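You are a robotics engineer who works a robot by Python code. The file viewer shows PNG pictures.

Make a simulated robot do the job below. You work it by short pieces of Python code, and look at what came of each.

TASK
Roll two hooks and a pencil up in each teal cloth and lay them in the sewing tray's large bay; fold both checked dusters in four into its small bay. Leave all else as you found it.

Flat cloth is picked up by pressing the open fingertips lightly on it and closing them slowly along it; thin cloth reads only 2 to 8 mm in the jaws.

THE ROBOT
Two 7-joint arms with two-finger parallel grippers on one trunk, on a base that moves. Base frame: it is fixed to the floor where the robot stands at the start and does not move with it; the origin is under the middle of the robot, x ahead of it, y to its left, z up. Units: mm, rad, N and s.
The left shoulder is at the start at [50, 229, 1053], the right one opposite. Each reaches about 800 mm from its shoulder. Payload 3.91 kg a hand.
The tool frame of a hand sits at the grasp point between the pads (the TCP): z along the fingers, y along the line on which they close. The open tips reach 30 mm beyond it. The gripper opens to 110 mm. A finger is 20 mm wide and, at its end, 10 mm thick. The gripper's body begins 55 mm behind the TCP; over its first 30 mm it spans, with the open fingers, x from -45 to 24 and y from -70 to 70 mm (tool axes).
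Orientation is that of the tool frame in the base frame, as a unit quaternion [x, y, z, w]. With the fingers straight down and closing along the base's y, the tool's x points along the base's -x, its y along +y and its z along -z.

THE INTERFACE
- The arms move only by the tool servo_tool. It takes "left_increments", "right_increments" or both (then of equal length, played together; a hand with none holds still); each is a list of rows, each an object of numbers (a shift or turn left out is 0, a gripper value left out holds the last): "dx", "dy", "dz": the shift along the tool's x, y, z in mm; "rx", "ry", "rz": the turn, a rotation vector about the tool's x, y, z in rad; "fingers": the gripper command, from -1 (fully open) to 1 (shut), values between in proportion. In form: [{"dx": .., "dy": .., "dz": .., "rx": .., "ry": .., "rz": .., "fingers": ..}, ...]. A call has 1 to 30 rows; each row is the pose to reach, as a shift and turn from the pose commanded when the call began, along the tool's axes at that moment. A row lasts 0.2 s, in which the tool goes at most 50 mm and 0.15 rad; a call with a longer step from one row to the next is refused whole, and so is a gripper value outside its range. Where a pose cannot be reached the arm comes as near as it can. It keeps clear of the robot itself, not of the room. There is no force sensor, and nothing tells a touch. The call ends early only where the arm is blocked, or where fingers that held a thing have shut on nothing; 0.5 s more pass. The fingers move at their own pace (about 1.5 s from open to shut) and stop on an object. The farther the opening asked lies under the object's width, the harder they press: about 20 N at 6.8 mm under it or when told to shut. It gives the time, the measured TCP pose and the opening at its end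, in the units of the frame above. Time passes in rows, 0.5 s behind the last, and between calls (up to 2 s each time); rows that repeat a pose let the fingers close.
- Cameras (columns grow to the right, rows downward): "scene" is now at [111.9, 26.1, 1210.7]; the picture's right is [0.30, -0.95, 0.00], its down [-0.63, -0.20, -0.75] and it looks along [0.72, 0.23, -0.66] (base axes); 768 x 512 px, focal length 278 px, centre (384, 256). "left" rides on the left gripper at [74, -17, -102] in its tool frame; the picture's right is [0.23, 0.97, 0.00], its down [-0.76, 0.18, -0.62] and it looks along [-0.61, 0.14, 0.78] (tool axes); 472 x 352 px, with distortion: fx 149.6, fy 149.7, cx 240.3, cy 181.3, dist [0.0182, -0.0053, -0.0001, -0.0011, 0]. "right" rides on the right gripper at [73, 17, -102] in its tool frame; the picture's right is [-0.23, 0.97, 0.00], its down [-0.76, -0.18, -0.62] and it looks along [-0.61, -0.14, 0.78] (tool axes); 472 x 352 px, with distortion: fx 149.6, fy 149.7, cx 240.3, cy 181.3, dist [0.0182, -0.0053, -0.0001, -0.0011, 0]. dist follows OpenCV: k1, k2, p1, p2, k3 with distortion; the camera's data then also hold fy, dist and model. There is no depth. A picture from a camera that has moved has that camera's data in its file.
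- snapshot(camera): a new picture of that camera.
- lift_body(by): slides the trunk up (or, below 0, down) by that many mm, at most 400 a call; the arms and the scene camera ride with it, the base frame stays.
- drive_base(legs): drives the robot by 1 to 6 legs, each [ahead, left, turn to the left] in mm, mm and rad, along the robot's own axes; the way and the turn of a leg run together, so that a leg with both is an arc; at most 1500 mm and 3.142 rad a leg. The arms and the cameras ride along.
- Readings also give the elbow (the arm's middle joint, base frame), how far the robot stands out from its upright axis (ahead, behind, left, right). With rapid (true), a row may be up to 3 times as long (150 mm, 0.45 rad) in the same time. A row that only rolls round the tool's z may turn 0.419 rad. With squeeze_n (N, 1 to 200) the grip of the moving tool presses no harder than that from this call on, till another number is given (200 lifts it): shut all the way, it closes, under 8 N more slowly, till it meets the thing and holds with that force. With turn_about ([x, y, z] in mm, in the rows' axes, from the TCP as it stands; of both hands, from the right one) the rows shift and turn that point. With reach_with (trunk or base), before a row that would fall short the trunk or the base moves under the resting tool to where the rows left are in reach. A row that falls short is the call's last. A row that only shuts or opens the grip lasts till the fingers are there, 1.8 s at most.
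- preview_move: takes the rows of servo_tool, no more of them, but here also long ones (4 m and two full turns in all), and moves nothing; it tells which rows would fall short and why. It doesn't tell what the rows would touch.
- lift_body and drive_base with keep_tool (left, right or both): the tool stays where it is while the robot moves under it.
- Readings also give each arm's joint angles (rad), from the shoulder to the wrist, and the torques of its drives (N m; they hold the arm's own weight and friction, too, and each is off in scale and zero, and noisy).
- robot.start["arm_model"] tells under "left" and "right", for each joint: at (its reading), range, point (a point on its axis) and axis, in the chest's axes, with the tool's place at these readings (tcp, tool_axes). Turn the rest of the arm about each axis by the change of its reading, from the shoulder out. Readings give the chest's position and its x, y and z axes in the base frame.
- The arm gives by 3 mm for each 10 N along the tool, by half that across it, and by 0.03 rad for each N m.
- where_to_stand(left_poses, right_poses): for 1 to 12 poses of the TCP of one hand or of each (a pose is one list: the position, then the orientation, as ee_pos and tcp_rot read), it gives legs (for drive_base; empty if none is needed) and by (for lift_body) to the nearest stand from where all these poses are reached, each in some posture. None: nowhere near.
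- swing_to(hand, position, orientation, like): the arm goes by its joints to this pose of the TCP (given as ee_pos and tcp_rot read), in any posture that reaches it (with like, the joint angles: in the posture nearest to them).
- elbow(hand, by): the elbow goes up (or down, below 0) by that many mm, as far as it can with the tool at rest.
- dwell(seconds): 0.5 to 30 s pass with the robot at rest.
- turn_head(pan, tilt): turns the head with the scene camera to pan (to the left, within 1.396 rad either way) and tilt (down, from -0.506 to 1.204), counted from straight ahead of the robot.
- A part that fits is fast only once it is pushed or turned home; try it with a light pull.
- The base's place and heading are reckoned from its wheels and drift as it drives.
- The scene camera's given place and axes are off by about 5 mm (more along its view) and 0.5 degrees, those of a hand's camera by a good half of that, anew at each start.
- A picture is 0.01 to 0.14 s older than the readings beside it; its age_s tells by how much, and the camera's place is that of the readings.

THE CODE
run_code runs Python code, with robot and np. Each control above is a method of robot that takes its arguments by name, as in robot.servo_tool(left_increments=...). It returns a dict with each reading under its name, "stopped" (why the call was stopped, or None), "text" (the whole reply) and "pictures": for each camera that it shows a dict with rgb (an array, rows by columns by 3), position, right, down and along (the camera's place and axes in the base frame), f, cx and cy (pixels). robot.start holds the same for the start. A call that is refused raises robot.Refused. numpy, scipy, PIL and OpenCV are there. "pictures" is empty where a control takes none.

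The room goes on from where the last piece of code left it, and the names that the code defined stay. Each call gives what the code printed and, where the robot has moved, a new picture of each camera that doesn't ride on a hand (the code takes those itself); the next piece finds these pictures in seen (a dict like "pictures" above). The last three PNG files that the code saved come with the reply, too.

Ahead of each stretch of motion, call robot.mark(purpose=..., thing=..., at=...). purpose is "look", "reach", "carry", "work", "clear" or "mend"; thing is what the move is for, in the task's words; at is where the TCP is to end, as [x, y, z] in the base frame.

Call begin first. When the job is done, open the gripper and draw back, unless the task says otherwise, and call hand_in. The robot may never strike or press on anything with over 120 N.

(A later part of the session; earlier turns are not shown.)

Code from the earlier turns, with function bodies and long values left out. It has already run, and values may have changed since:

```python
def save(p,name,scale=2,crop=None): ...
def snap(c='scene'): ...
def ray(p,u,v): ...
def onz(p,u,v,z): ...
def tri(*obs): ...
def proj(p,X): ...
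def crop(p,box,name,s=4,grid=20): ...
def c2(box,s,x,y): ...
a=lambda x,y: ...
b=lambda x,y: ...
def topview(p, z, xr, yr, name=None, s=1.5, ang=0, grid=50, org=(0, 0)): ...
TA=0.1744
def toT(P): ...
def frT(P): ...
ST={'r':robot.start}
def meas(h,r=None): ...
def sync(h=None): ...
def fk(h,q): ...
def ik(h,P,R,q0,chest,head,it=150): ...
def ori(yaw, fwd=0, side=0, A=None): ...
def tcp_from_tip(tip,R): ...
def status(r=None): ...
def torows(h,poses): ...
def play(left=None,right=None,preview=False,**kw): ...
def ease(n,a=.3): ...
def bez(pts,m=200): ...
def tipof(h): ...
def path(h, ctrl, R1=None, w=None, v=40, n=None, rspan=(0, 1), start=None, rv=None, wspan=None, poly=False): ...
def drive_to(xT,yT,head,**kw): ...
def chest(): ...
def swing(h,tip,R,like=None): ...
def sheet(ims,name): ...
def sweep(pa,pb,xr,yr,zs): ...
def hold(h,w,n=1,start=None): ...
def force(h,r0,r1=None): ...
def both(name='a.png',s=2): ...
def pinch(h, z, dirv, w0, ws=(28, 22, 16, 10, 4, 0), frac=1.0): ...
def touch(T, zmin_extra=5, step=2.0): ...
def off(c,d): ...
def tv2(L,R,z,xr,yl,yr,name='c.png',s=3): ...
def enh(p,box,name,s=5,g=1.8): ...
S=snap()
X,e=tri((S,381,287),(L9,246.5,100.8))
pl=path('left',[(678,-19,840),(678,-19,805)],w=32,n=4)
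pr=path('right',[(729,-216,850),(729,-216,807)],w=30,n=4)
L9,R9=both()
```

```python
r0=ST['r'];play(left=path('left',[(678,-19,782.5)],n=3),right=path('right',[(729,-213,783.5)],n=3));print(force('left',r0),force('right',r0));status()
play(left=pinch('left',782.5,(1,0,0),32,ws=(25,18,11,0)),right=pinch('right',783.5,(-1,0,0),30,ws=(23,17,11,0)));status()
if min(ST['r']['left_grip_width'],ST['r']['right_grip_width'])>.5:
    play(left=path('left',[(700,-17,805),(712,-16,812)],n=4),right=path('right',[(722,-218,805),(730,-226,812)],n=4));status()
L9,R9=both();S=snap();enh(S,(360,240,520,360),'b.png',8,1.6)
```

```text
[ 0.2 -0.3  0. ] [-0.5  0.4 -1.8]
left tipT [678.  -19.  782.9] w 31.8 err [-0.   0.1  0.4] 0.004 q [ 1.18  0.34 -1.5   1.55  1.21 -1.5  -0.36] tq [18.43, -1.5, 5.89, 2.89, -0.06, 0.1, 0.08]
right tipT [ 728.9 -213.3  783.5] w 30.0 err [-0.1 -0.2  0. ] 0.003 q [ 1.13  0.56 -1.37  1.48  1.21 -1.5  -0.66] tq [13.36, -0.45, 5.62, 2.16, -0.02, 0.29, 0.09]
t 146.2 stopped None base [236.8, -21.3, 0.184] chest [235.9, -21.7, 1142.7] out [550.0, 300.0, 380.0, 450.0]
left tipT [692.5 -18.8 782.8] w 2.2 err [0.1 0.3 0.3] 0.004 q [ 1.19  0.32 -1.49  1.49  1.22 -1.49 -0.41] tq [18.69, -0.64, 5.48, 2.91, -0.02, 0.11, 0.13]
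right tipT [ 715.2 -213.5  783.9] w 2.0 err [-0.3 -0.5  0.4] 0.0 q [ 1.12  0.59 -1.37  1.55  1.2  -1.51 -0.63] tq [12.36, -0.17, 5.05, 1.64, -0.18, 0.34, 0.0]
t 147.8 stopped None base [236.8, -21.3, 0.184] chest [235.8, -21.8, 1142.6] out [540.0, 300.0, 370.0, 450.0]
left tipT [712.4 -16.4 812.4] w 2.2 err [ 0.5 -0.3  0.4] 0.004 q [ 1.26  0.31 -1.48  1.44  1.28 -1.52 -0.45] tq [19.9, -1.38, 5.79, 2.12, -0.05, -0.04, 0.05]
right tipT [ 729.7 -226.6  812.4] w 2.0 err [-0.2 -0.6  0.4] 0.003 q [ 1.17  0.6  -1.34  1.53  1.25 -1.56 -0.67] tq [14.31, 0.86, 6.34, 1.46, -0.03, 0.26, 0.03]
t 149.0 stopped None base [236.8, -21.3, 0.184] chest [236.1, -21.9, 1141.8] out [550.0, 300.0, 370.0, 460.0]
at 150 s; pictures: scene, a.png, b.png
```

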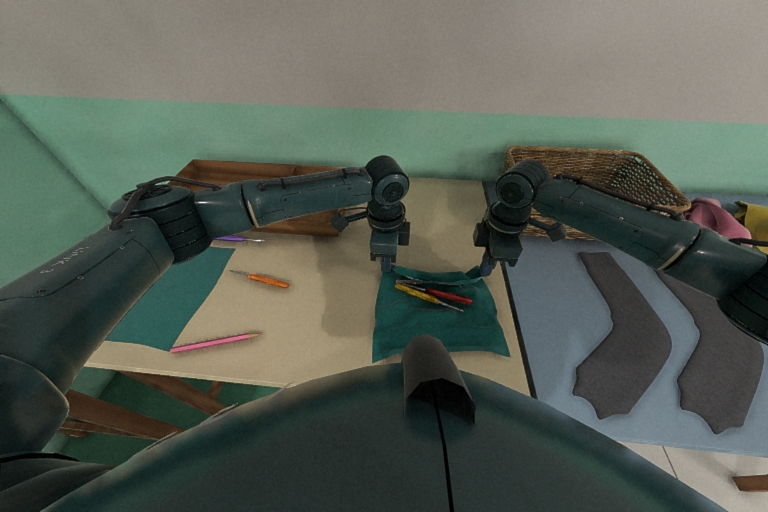

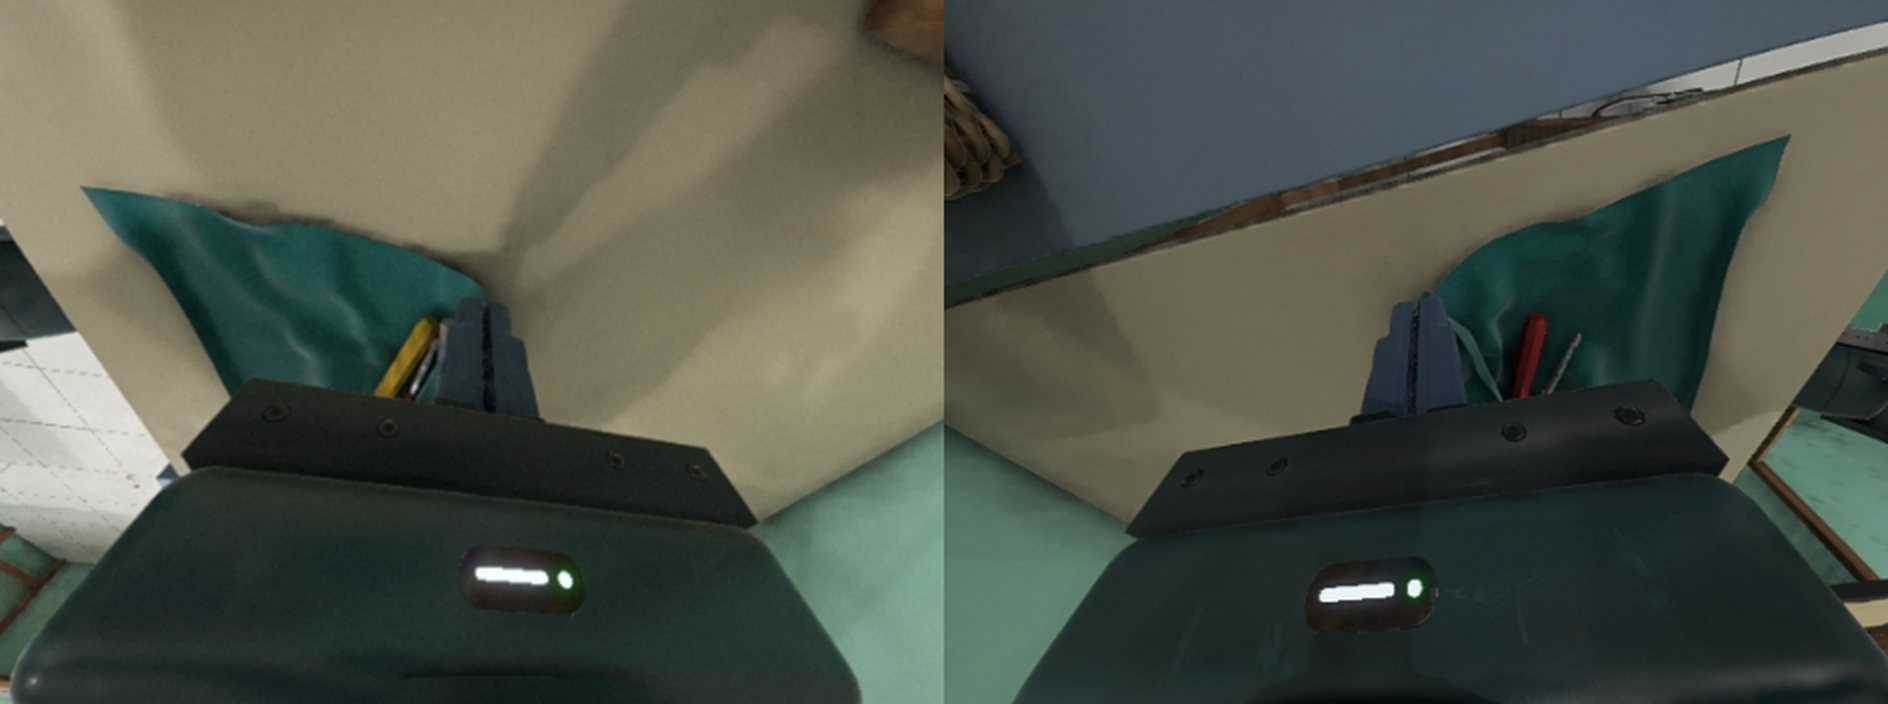

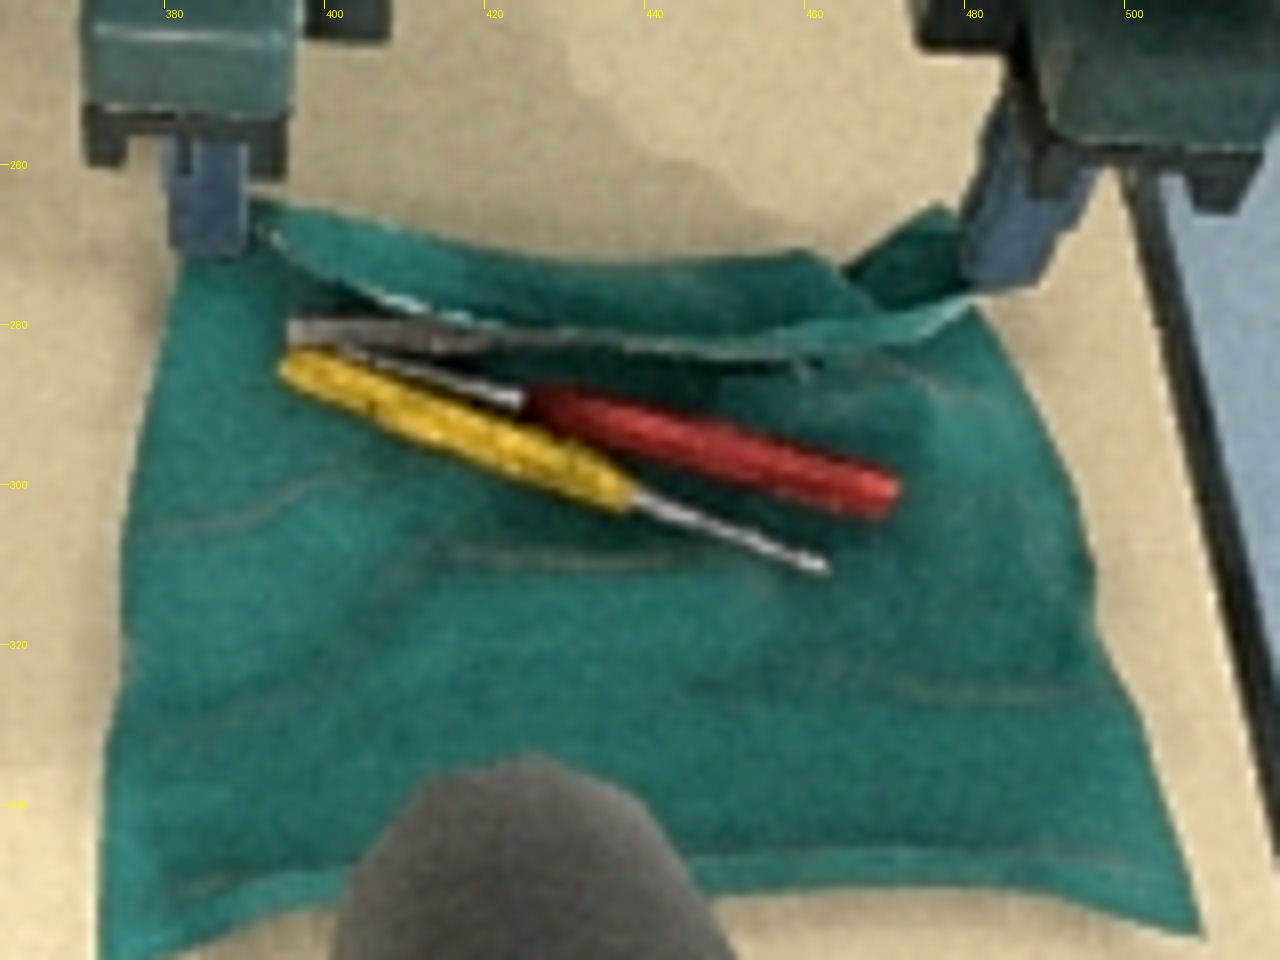

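```python
pl=path('left',[(740,-15,812),(750,-14,786)],ori(90,-8),n=5);pr=path('right',[(755,-234,812),(765,-238,788)],ori(-90,-8),n=5);play(left=pl,right=pr)
pl=path('left',[(758,-14,786)],w=20,n=2);pl+=path('left',[(765,-14,840),(705,-48,855),(705,-48,825)],ori(90),w=26,start=pl[-1]);play(left=pl);status()
L9,R9=both();S=snap();enh(S,(360,240,520,360),'b.png',8,1.6);tv2(L9,R9,790,(620,790),(-150,40),(-290,-100),s=4)
```

```text
left tipT [704.4 -48.4 825.7] w 26.2 err [-0.6 -0.4  0.7] 0.003 q [ 1.28  0.23 -1.48  1.42  1.29 -1.55 -0.39] tq [19.64, -0.85, 5.84, 2.38, 0.04, 0.04, 0.1]
right tipT [ 764.5 -238.3  788. ] w 2.0 err [-0.6 -0.3 -0. ] 0.002 q [ 1.19  0.45 -1.34  1.14  1.32 -1.59 -0.91] tq [15.99, -0.03, 5.36, 1.92, -0.03, 0.24, 0.09]
t 154.2 stopped None base [236.8, -21.3, 0.184] chest [236.1, -21.9, 1142.3] out [620.0, 300.0, 340.0, 420.0]
at 154 s; pictures: scene, a.png, b.png, c.png
```

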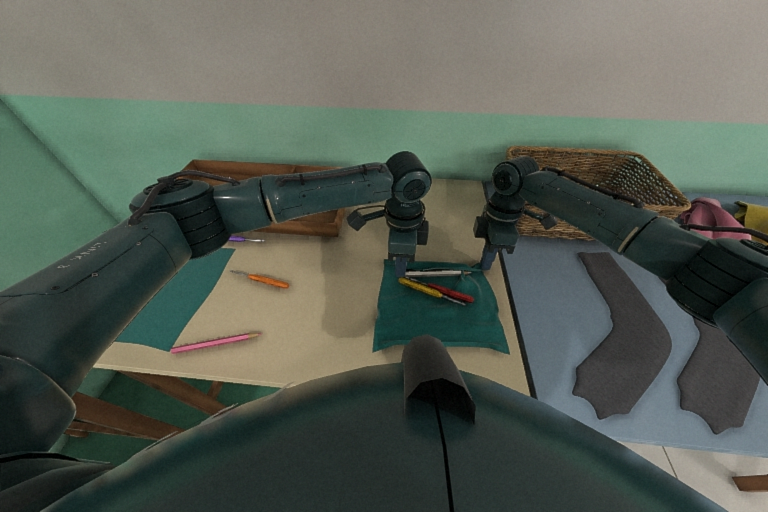

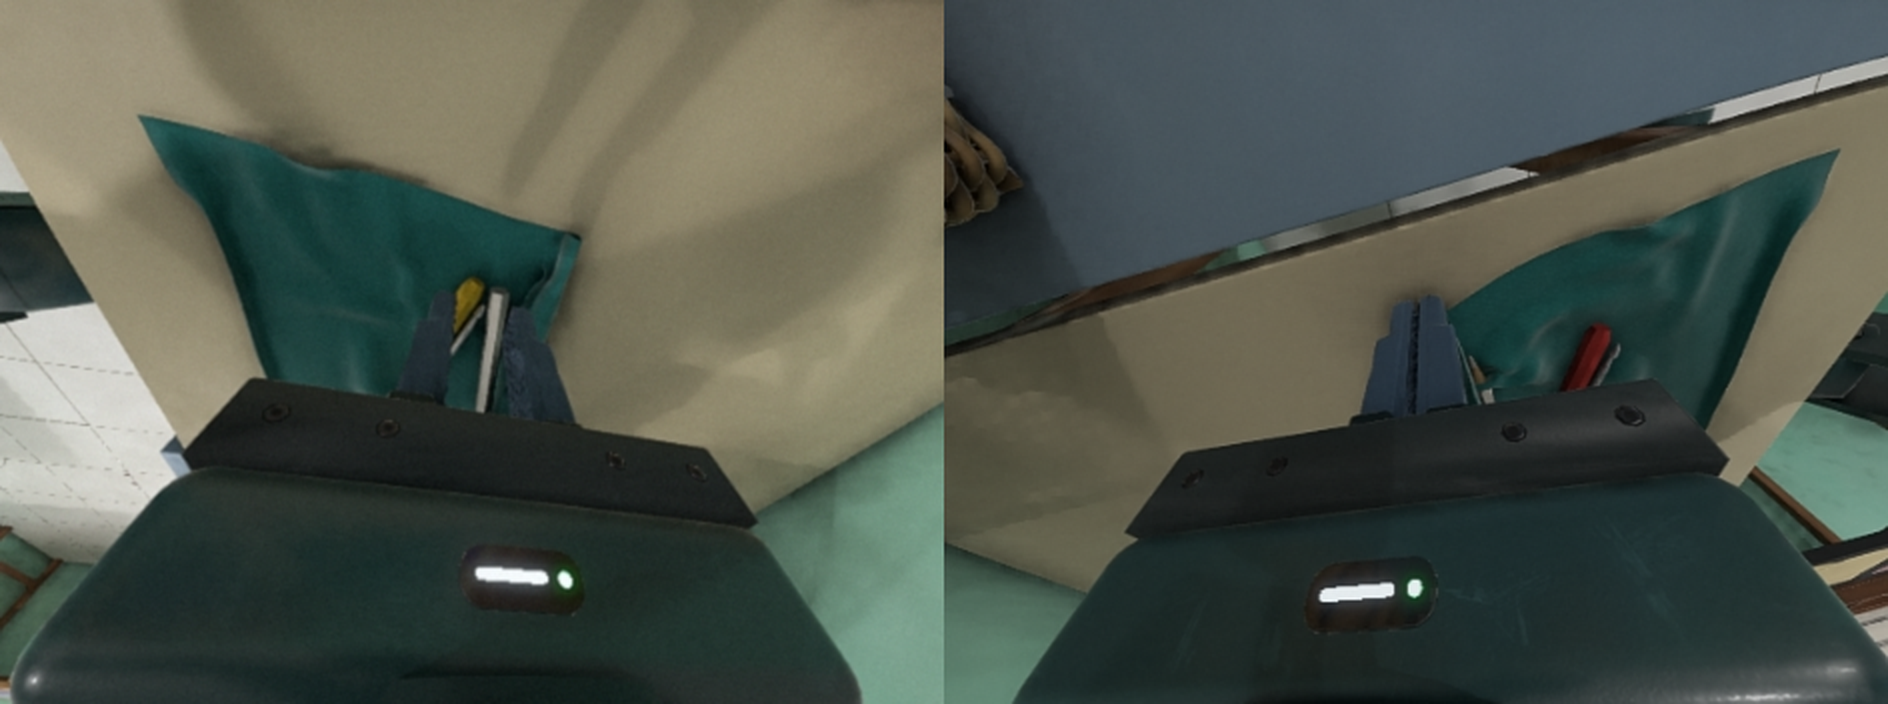

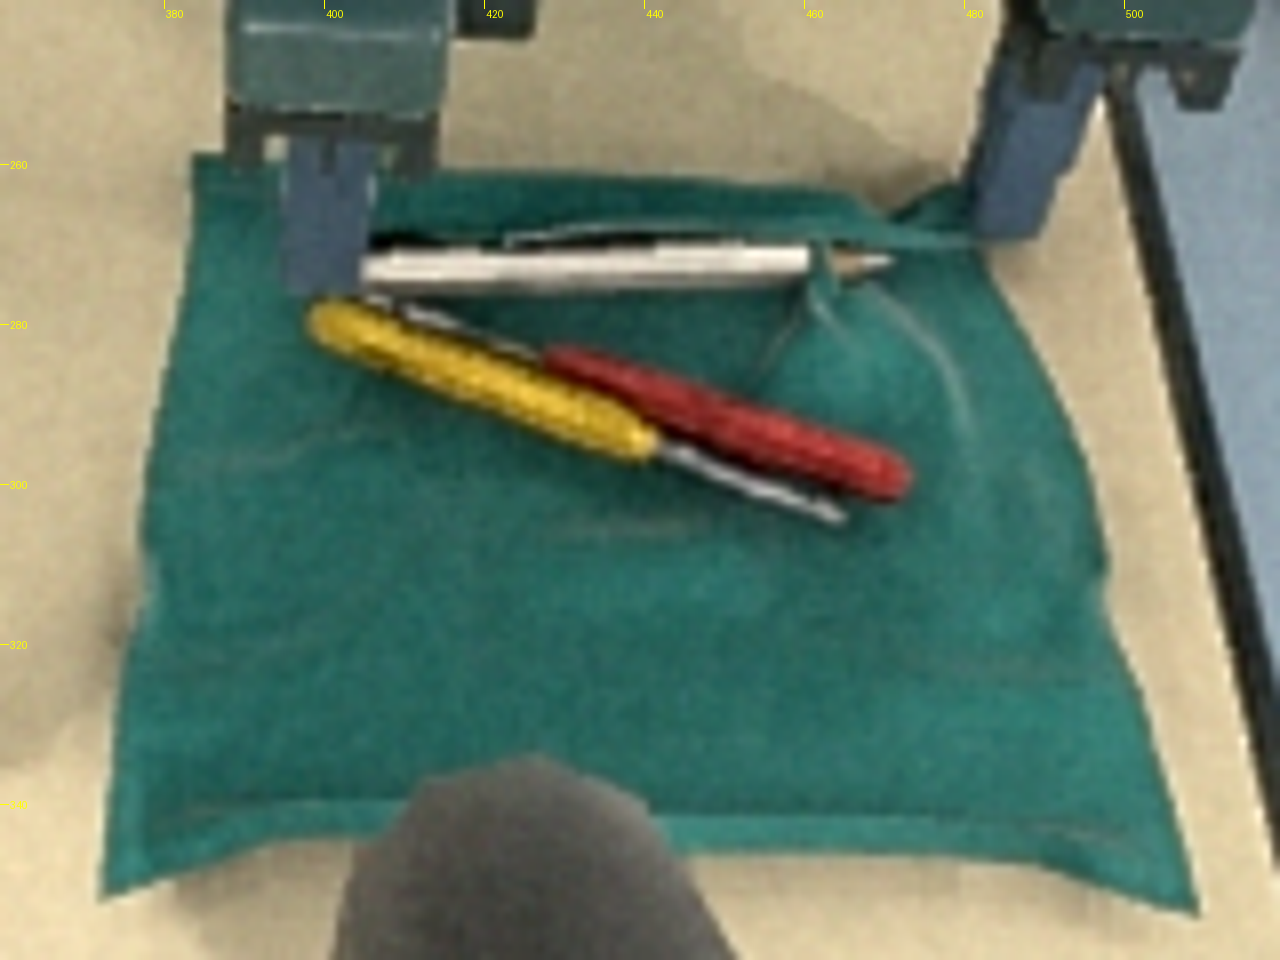

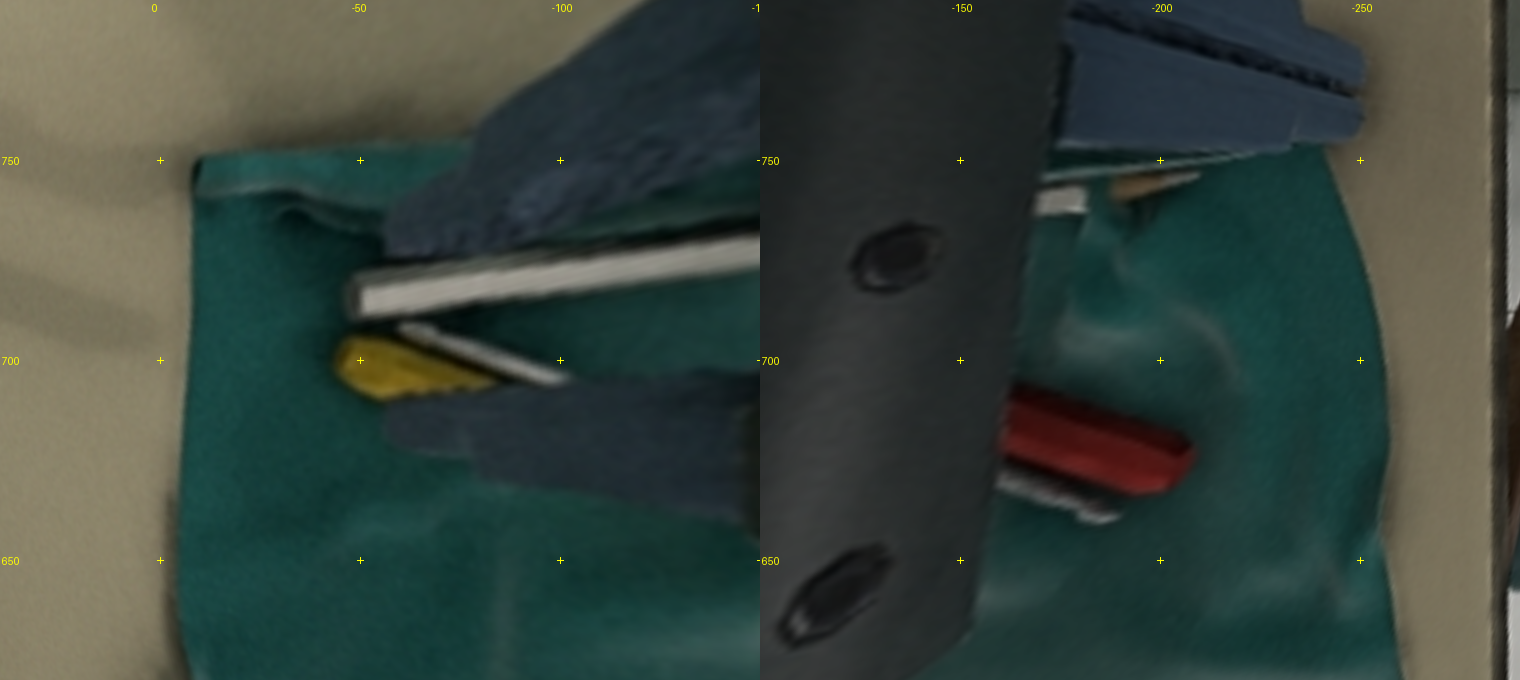

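```python
pl=path('left',[(719,-110,825),(719,-110,797)],ori(96),w=22,n=5);play(left=pl);status()
L9,R9=both();topview(L9,789,(670,780),(-200,-30),'c.png',6,ang=TA);
```

```text
left tipT [ 719.3 -110.1  796.7] w 22.2 err [ 0.3  0.  -0.3] 0.005 q [ 1.24  0.01 -1.49  1.13  1.24 -1.5  -0.35] tq [19.9, -1.67, 5.45, 3.41, 0.08, 0.07, 0.1]
right tipT [ 764.6 -238.2  788.1] w 2.0 err [-0.4 -0.2  0.1] 0.002 q [ 1.19  0.45 -1.34  1.14  1.32 -1.59 -0.91] tq [15.75, -0.06, 4.99, 1.45, 0.02, 0.19, -0.01]
t 155.5 stopped None base [236.8, -21.3, 0.184] chest [236.2, -21.8, 1142.3] out [620.0, 300.0, 300.0, 420.0]
at 156 s; pictures: scene, a.png, c.png
```

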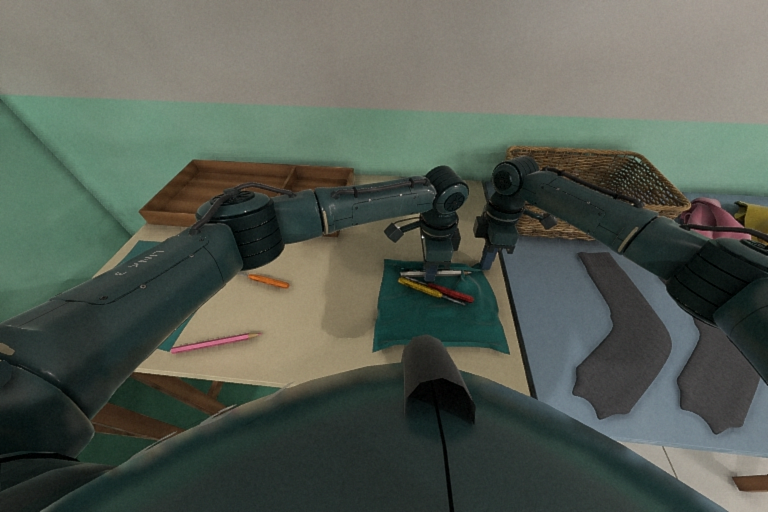

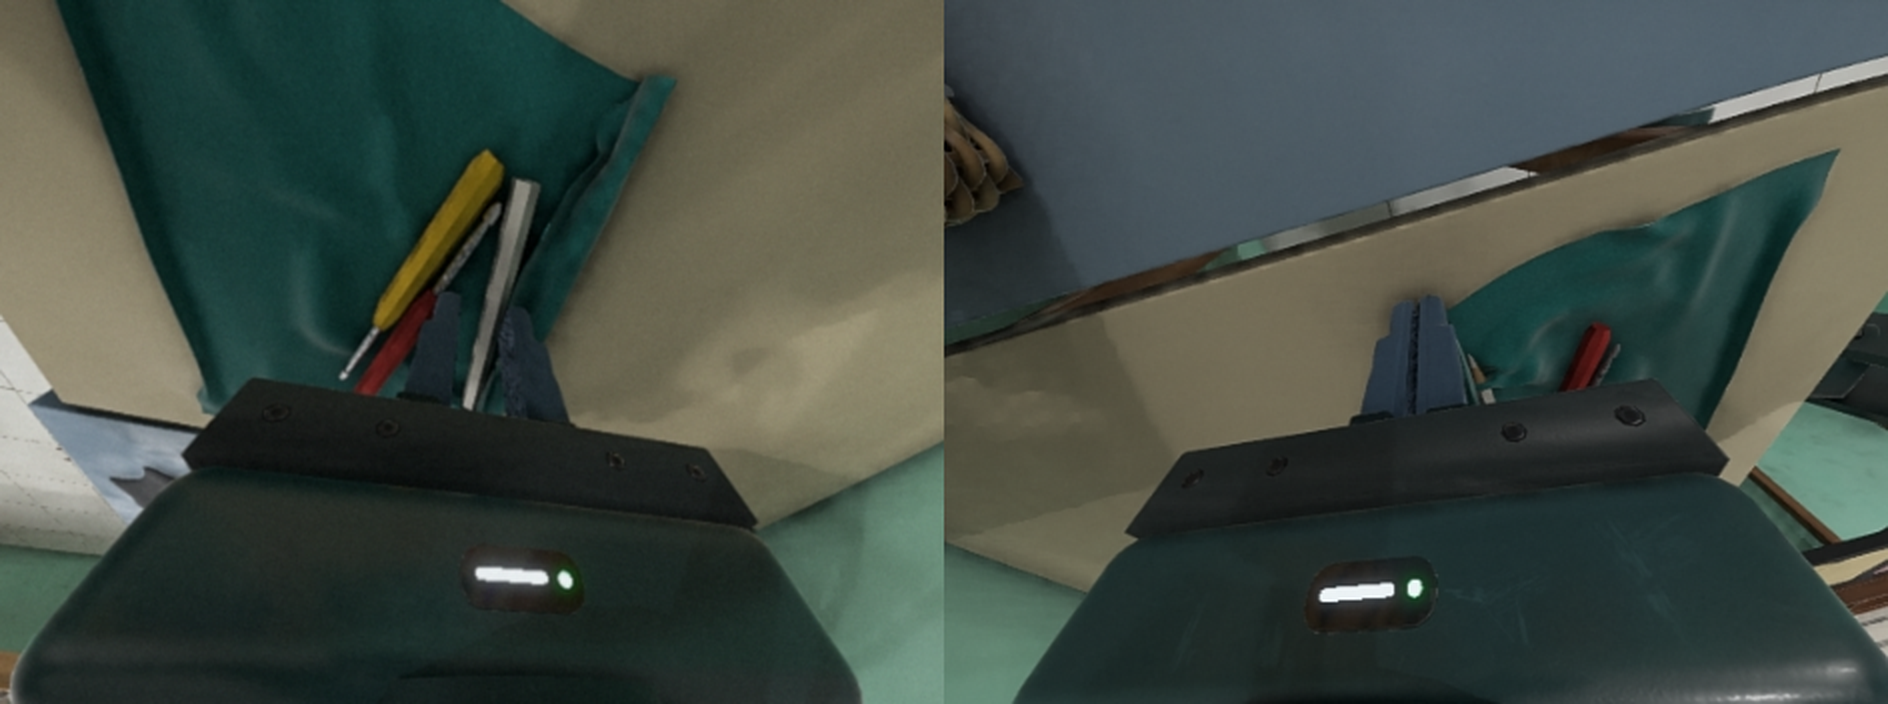

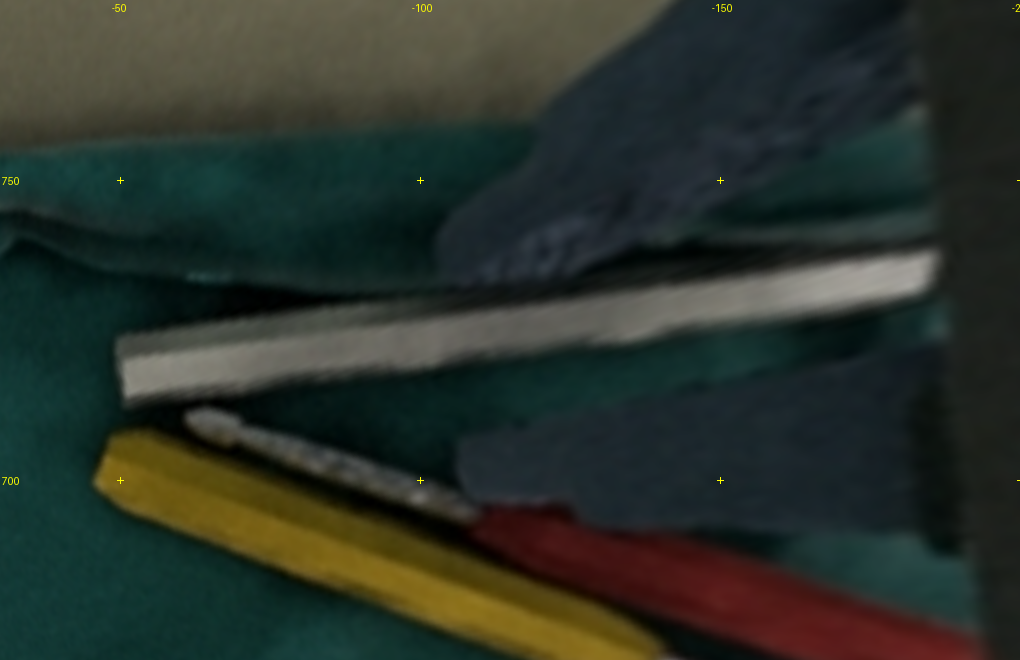

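```python
pl=path('left',[(722.8,-116,795),(722.8,-116,784)],n=3);pl+=path('left',[(727,-115.5,784)],w=13,n=1,start=pl[-1]);pl+=hold('left',0,1,pl[-1])
play(left=pl,squeeze_n=12);status()
if 8<ST['r']['left_grip_width']<13:
    pl=path('left',[(725,-100,788),(721.5,-68,792)],n=6);play(left=pl);status()
L9,R9=both();S=snap();enh(S,(360,240,520,360),'b.png',8,1.6)
```

```text
left tipT [ 727.3 -115.4  784.3] w 11.0 err [0.3 0.2 0.3] 0.005 q [ 1.23 -0.03 -1.49  1.05  1.23 -1.47 -0.39] tq [19.96, -2.99, 5.08, 2.69, -0.03, 0.01, 0.07]
right tipT [ 764.5 -238.3  788.1] w 2.0 err [-0.6 -0.3  0.1] 0.002 q [ 1.19  0.45 -1.34  1.14  1.32 -1.59 -0.91] tq [15.97, -0.13, 5.14, 1.6, -0.05, 0.12, 0.06]
t 157.5 stopped None base [236.8, -21.3, 0.184] chest [236.1, -21.8, 1142.3] out [620.0, 300.0, 300.0, 420.0]
left tipT [721.5 -67.8 791.8] w 11.0 err [-0.1  0.2 -0.2] 0.005 q [ 1.24  0.14 -1.5   1.25  1.25 -1.49 -0.36] tq [19.72, -2.03, 5.75, 2.98, -0.01, 0.04, 0.06]
right tipT [ 764.5 -238.6  787.9] w 2.0 err [-0.5 -0.5 -0.1] 0.004 q [ 1.19  0.45 -1.34  1.14  1.32 -1.59 -0.91] tq [16.04, -0.57, 5.35, 1.8, 0.03, 0.2, 0.03]
t 159.2 stopped None base [236.8, -21.3, 0.184] chest [236.1, -21.5, 1142.7] out [620.0, 300.0, 310.0, 420.0]
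at 159 s; pictures: scene, a.png, b.png
```

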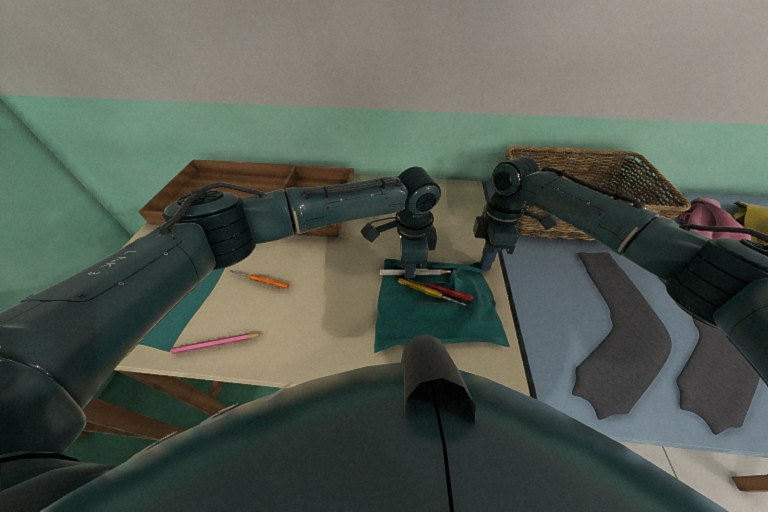

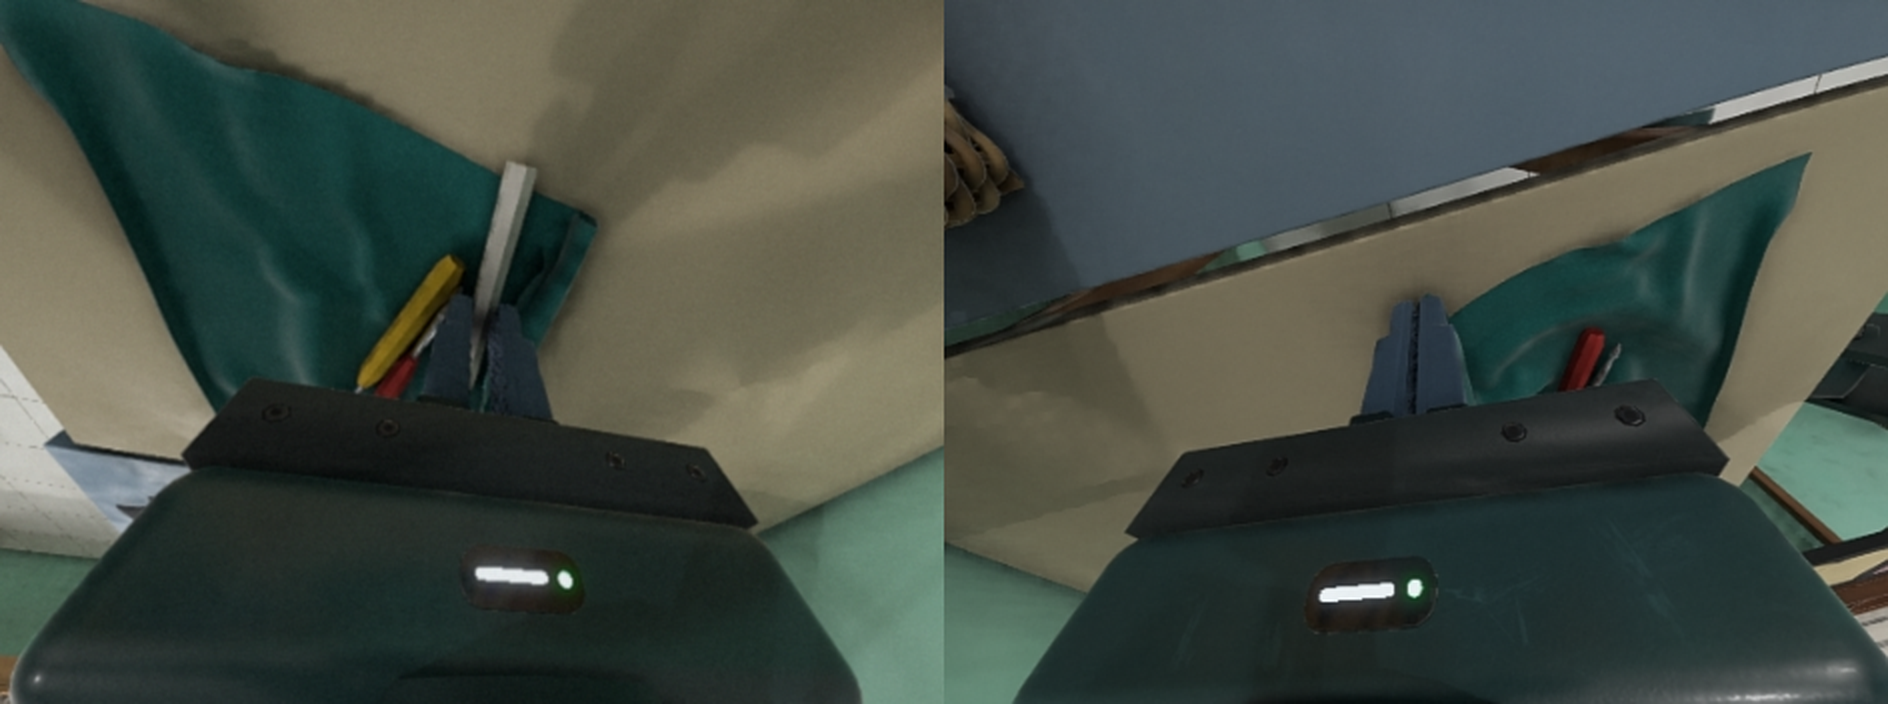

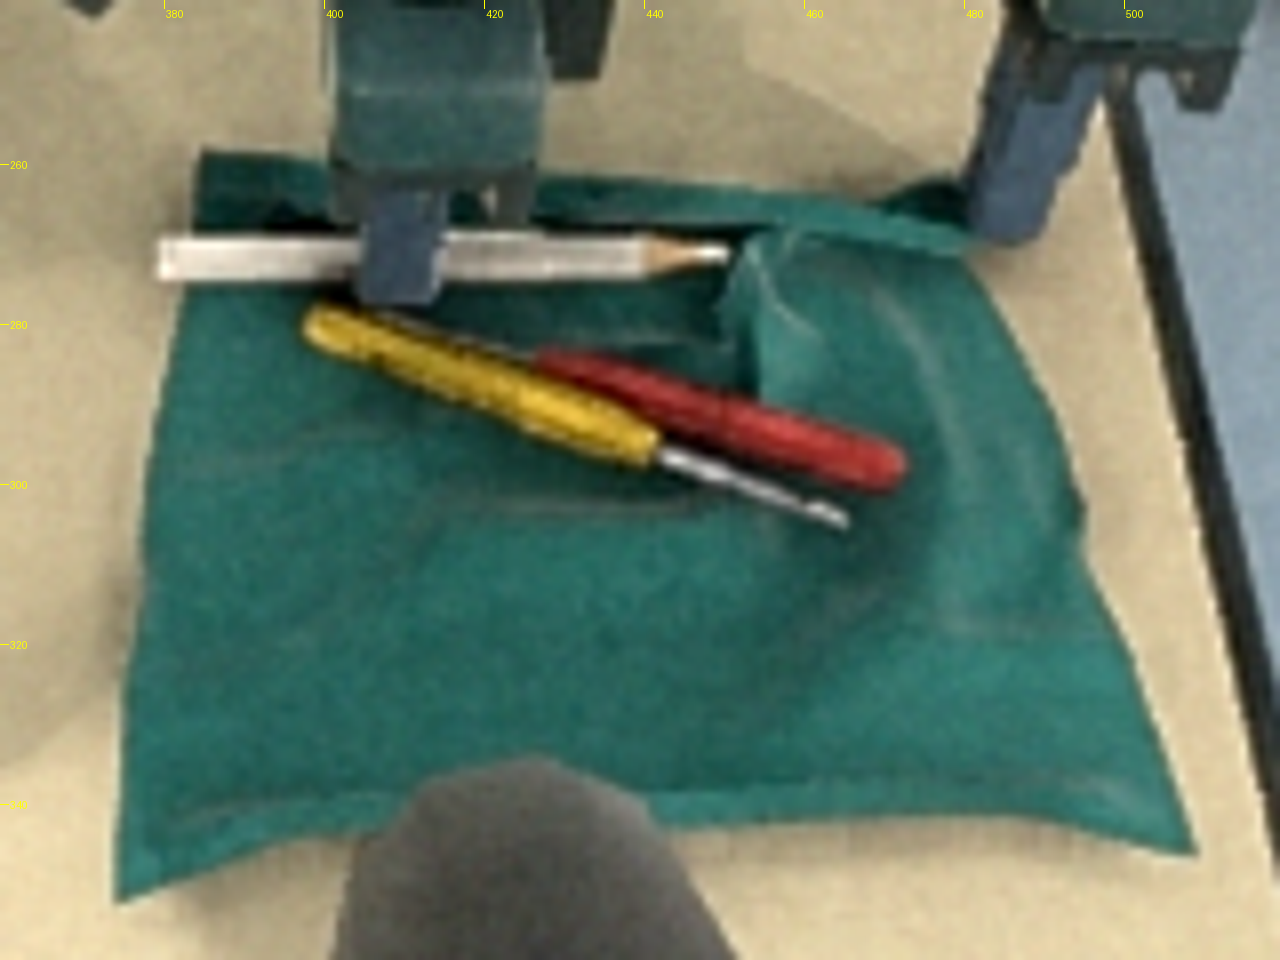

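```python
pl=path('left',[(721,-60,830),(706,40,840)],ori(91),n=7)
pr=path('right',[(772,-254,790),(776,-258,786)],n=4);pr+=path('right',[(784,-258,786)],w=22,n=3,start=pr[-1]);play(left=pl,right=pr)
pr=path('right',[(790,-258,850),(690,-125,865),(690,-124,825)],ori(-106),w=42,wspan=(.3,.7));play(right=pr);status()
L9,R9=both();S=snap();enh(S,(360,240,520,360),'b.png',8,1.6);topview(R9,789,(620,800),(-280,-20),'c.png',4,ang=TA);
```

```text
left tipT [706.   39.5 839.7] w 11.0 err [-0.1 -0.5 -0.3] 0.006 q [ 1.29  0.49 -1.45  1.6   1.32 -1.56 -0.46] tq [19.09, -0.06, 5.94, 2.02, -0.05, 0.04, 0.09]
right tipT [ 690.  -124.5  824.6] w 41.5 err [ 0.1 -0.5 -0.4] 0.003 q [ 1.17  0.4  -1.35  1.6   1.2  -1.64 -0.14] tq [13.94, -1.87, 6.0, 1.82, -0.06, 0.26, 0.08]
t 163.0 stopped None base [236.8, -21.3, 0.184] chest [236.1, -21.6, 1142.8] out [540.0, 300.0, 420.0, 400.0]
at 163 s; pictures: scene, a.png, b.png, c.png
```

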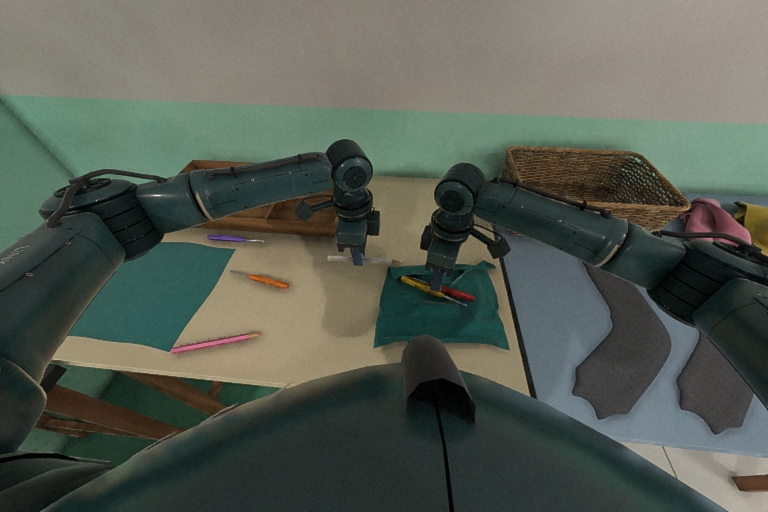

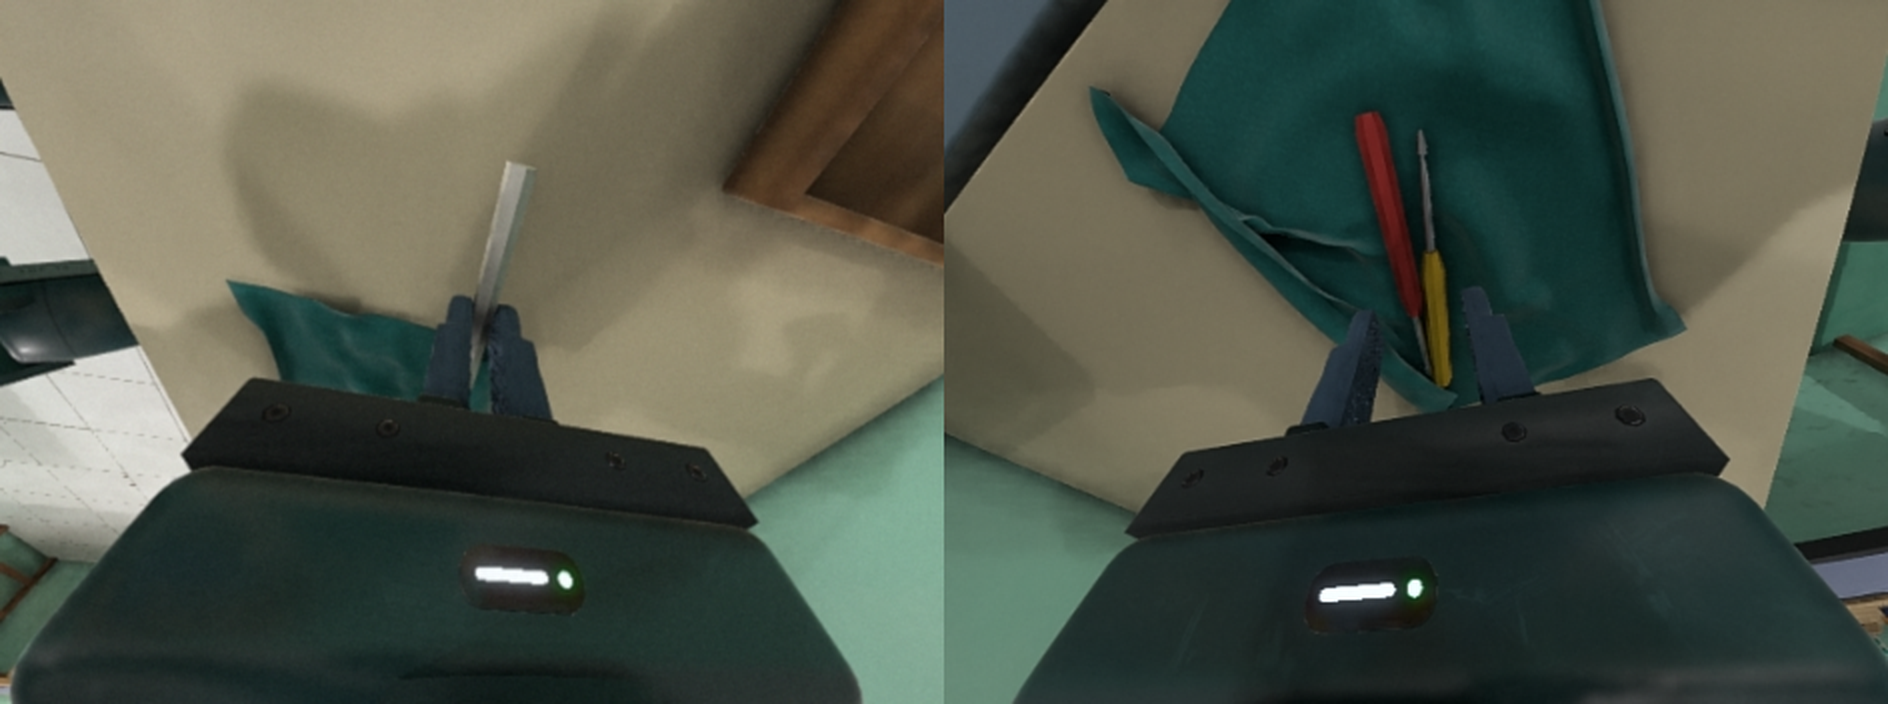

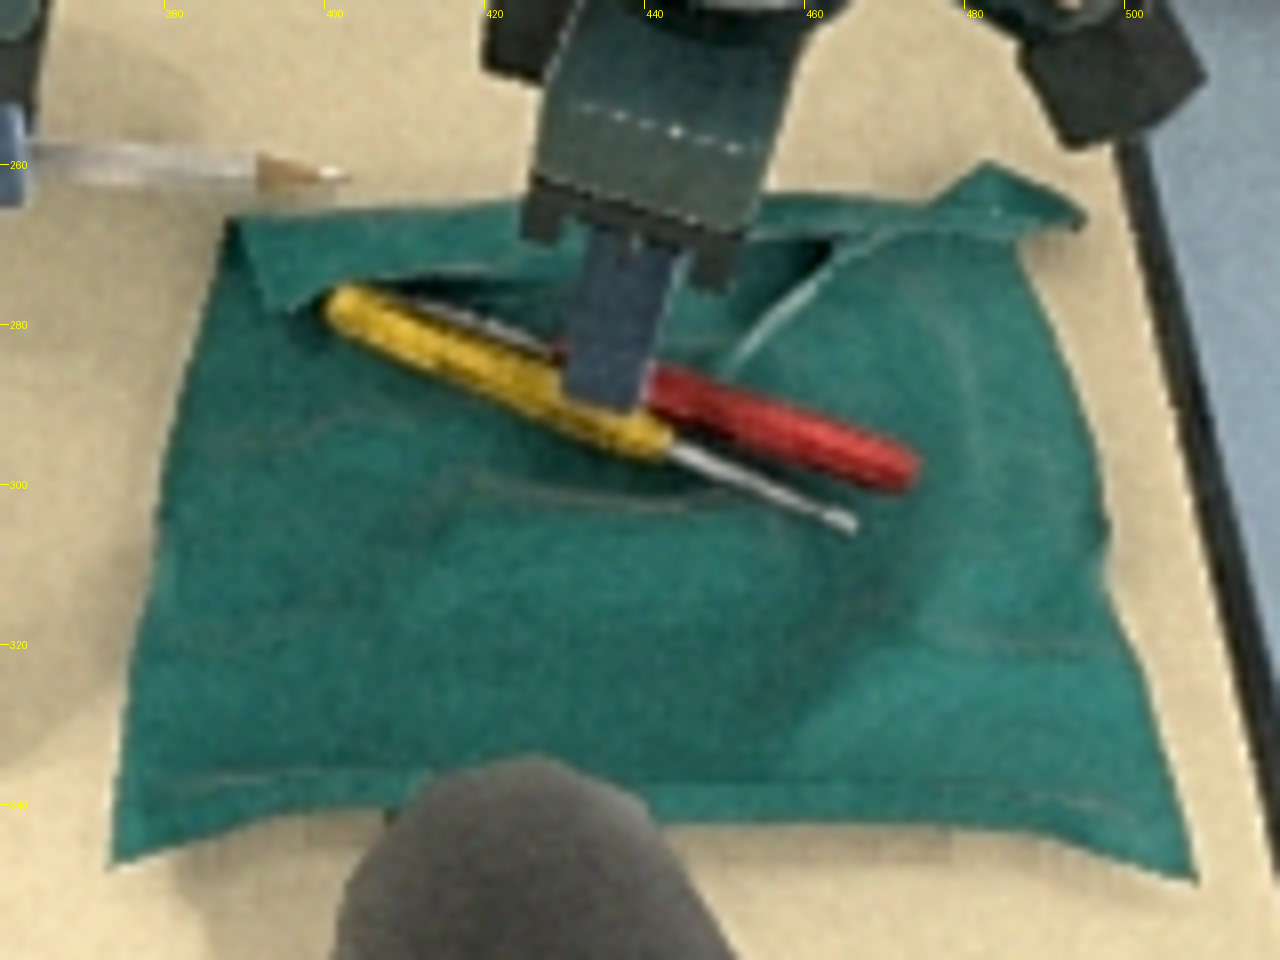

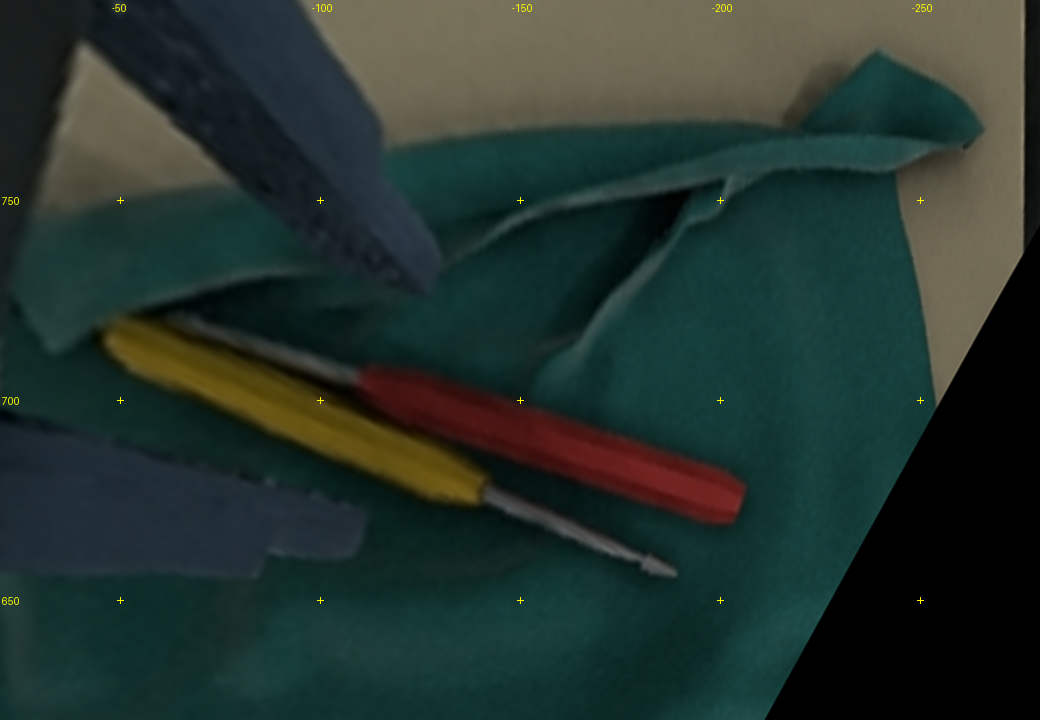

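```python
q=dict(S);q['rgb']=np.clip(S['rgb']*1.5,0,255).astype(np.uint8);topview(q,785,(500,820),(-300,40),'a.png',3.2,ang=TA);
q=dict(R9);q['rgb']=np.clip(R9['rgb']*1.9,0,255).astype(np.uint8);topview(q,785,(500,820),(-300,40),'b.png',3.2,ang=TA);
```

```text
at 163 s; pictures: a.png, b.png
```

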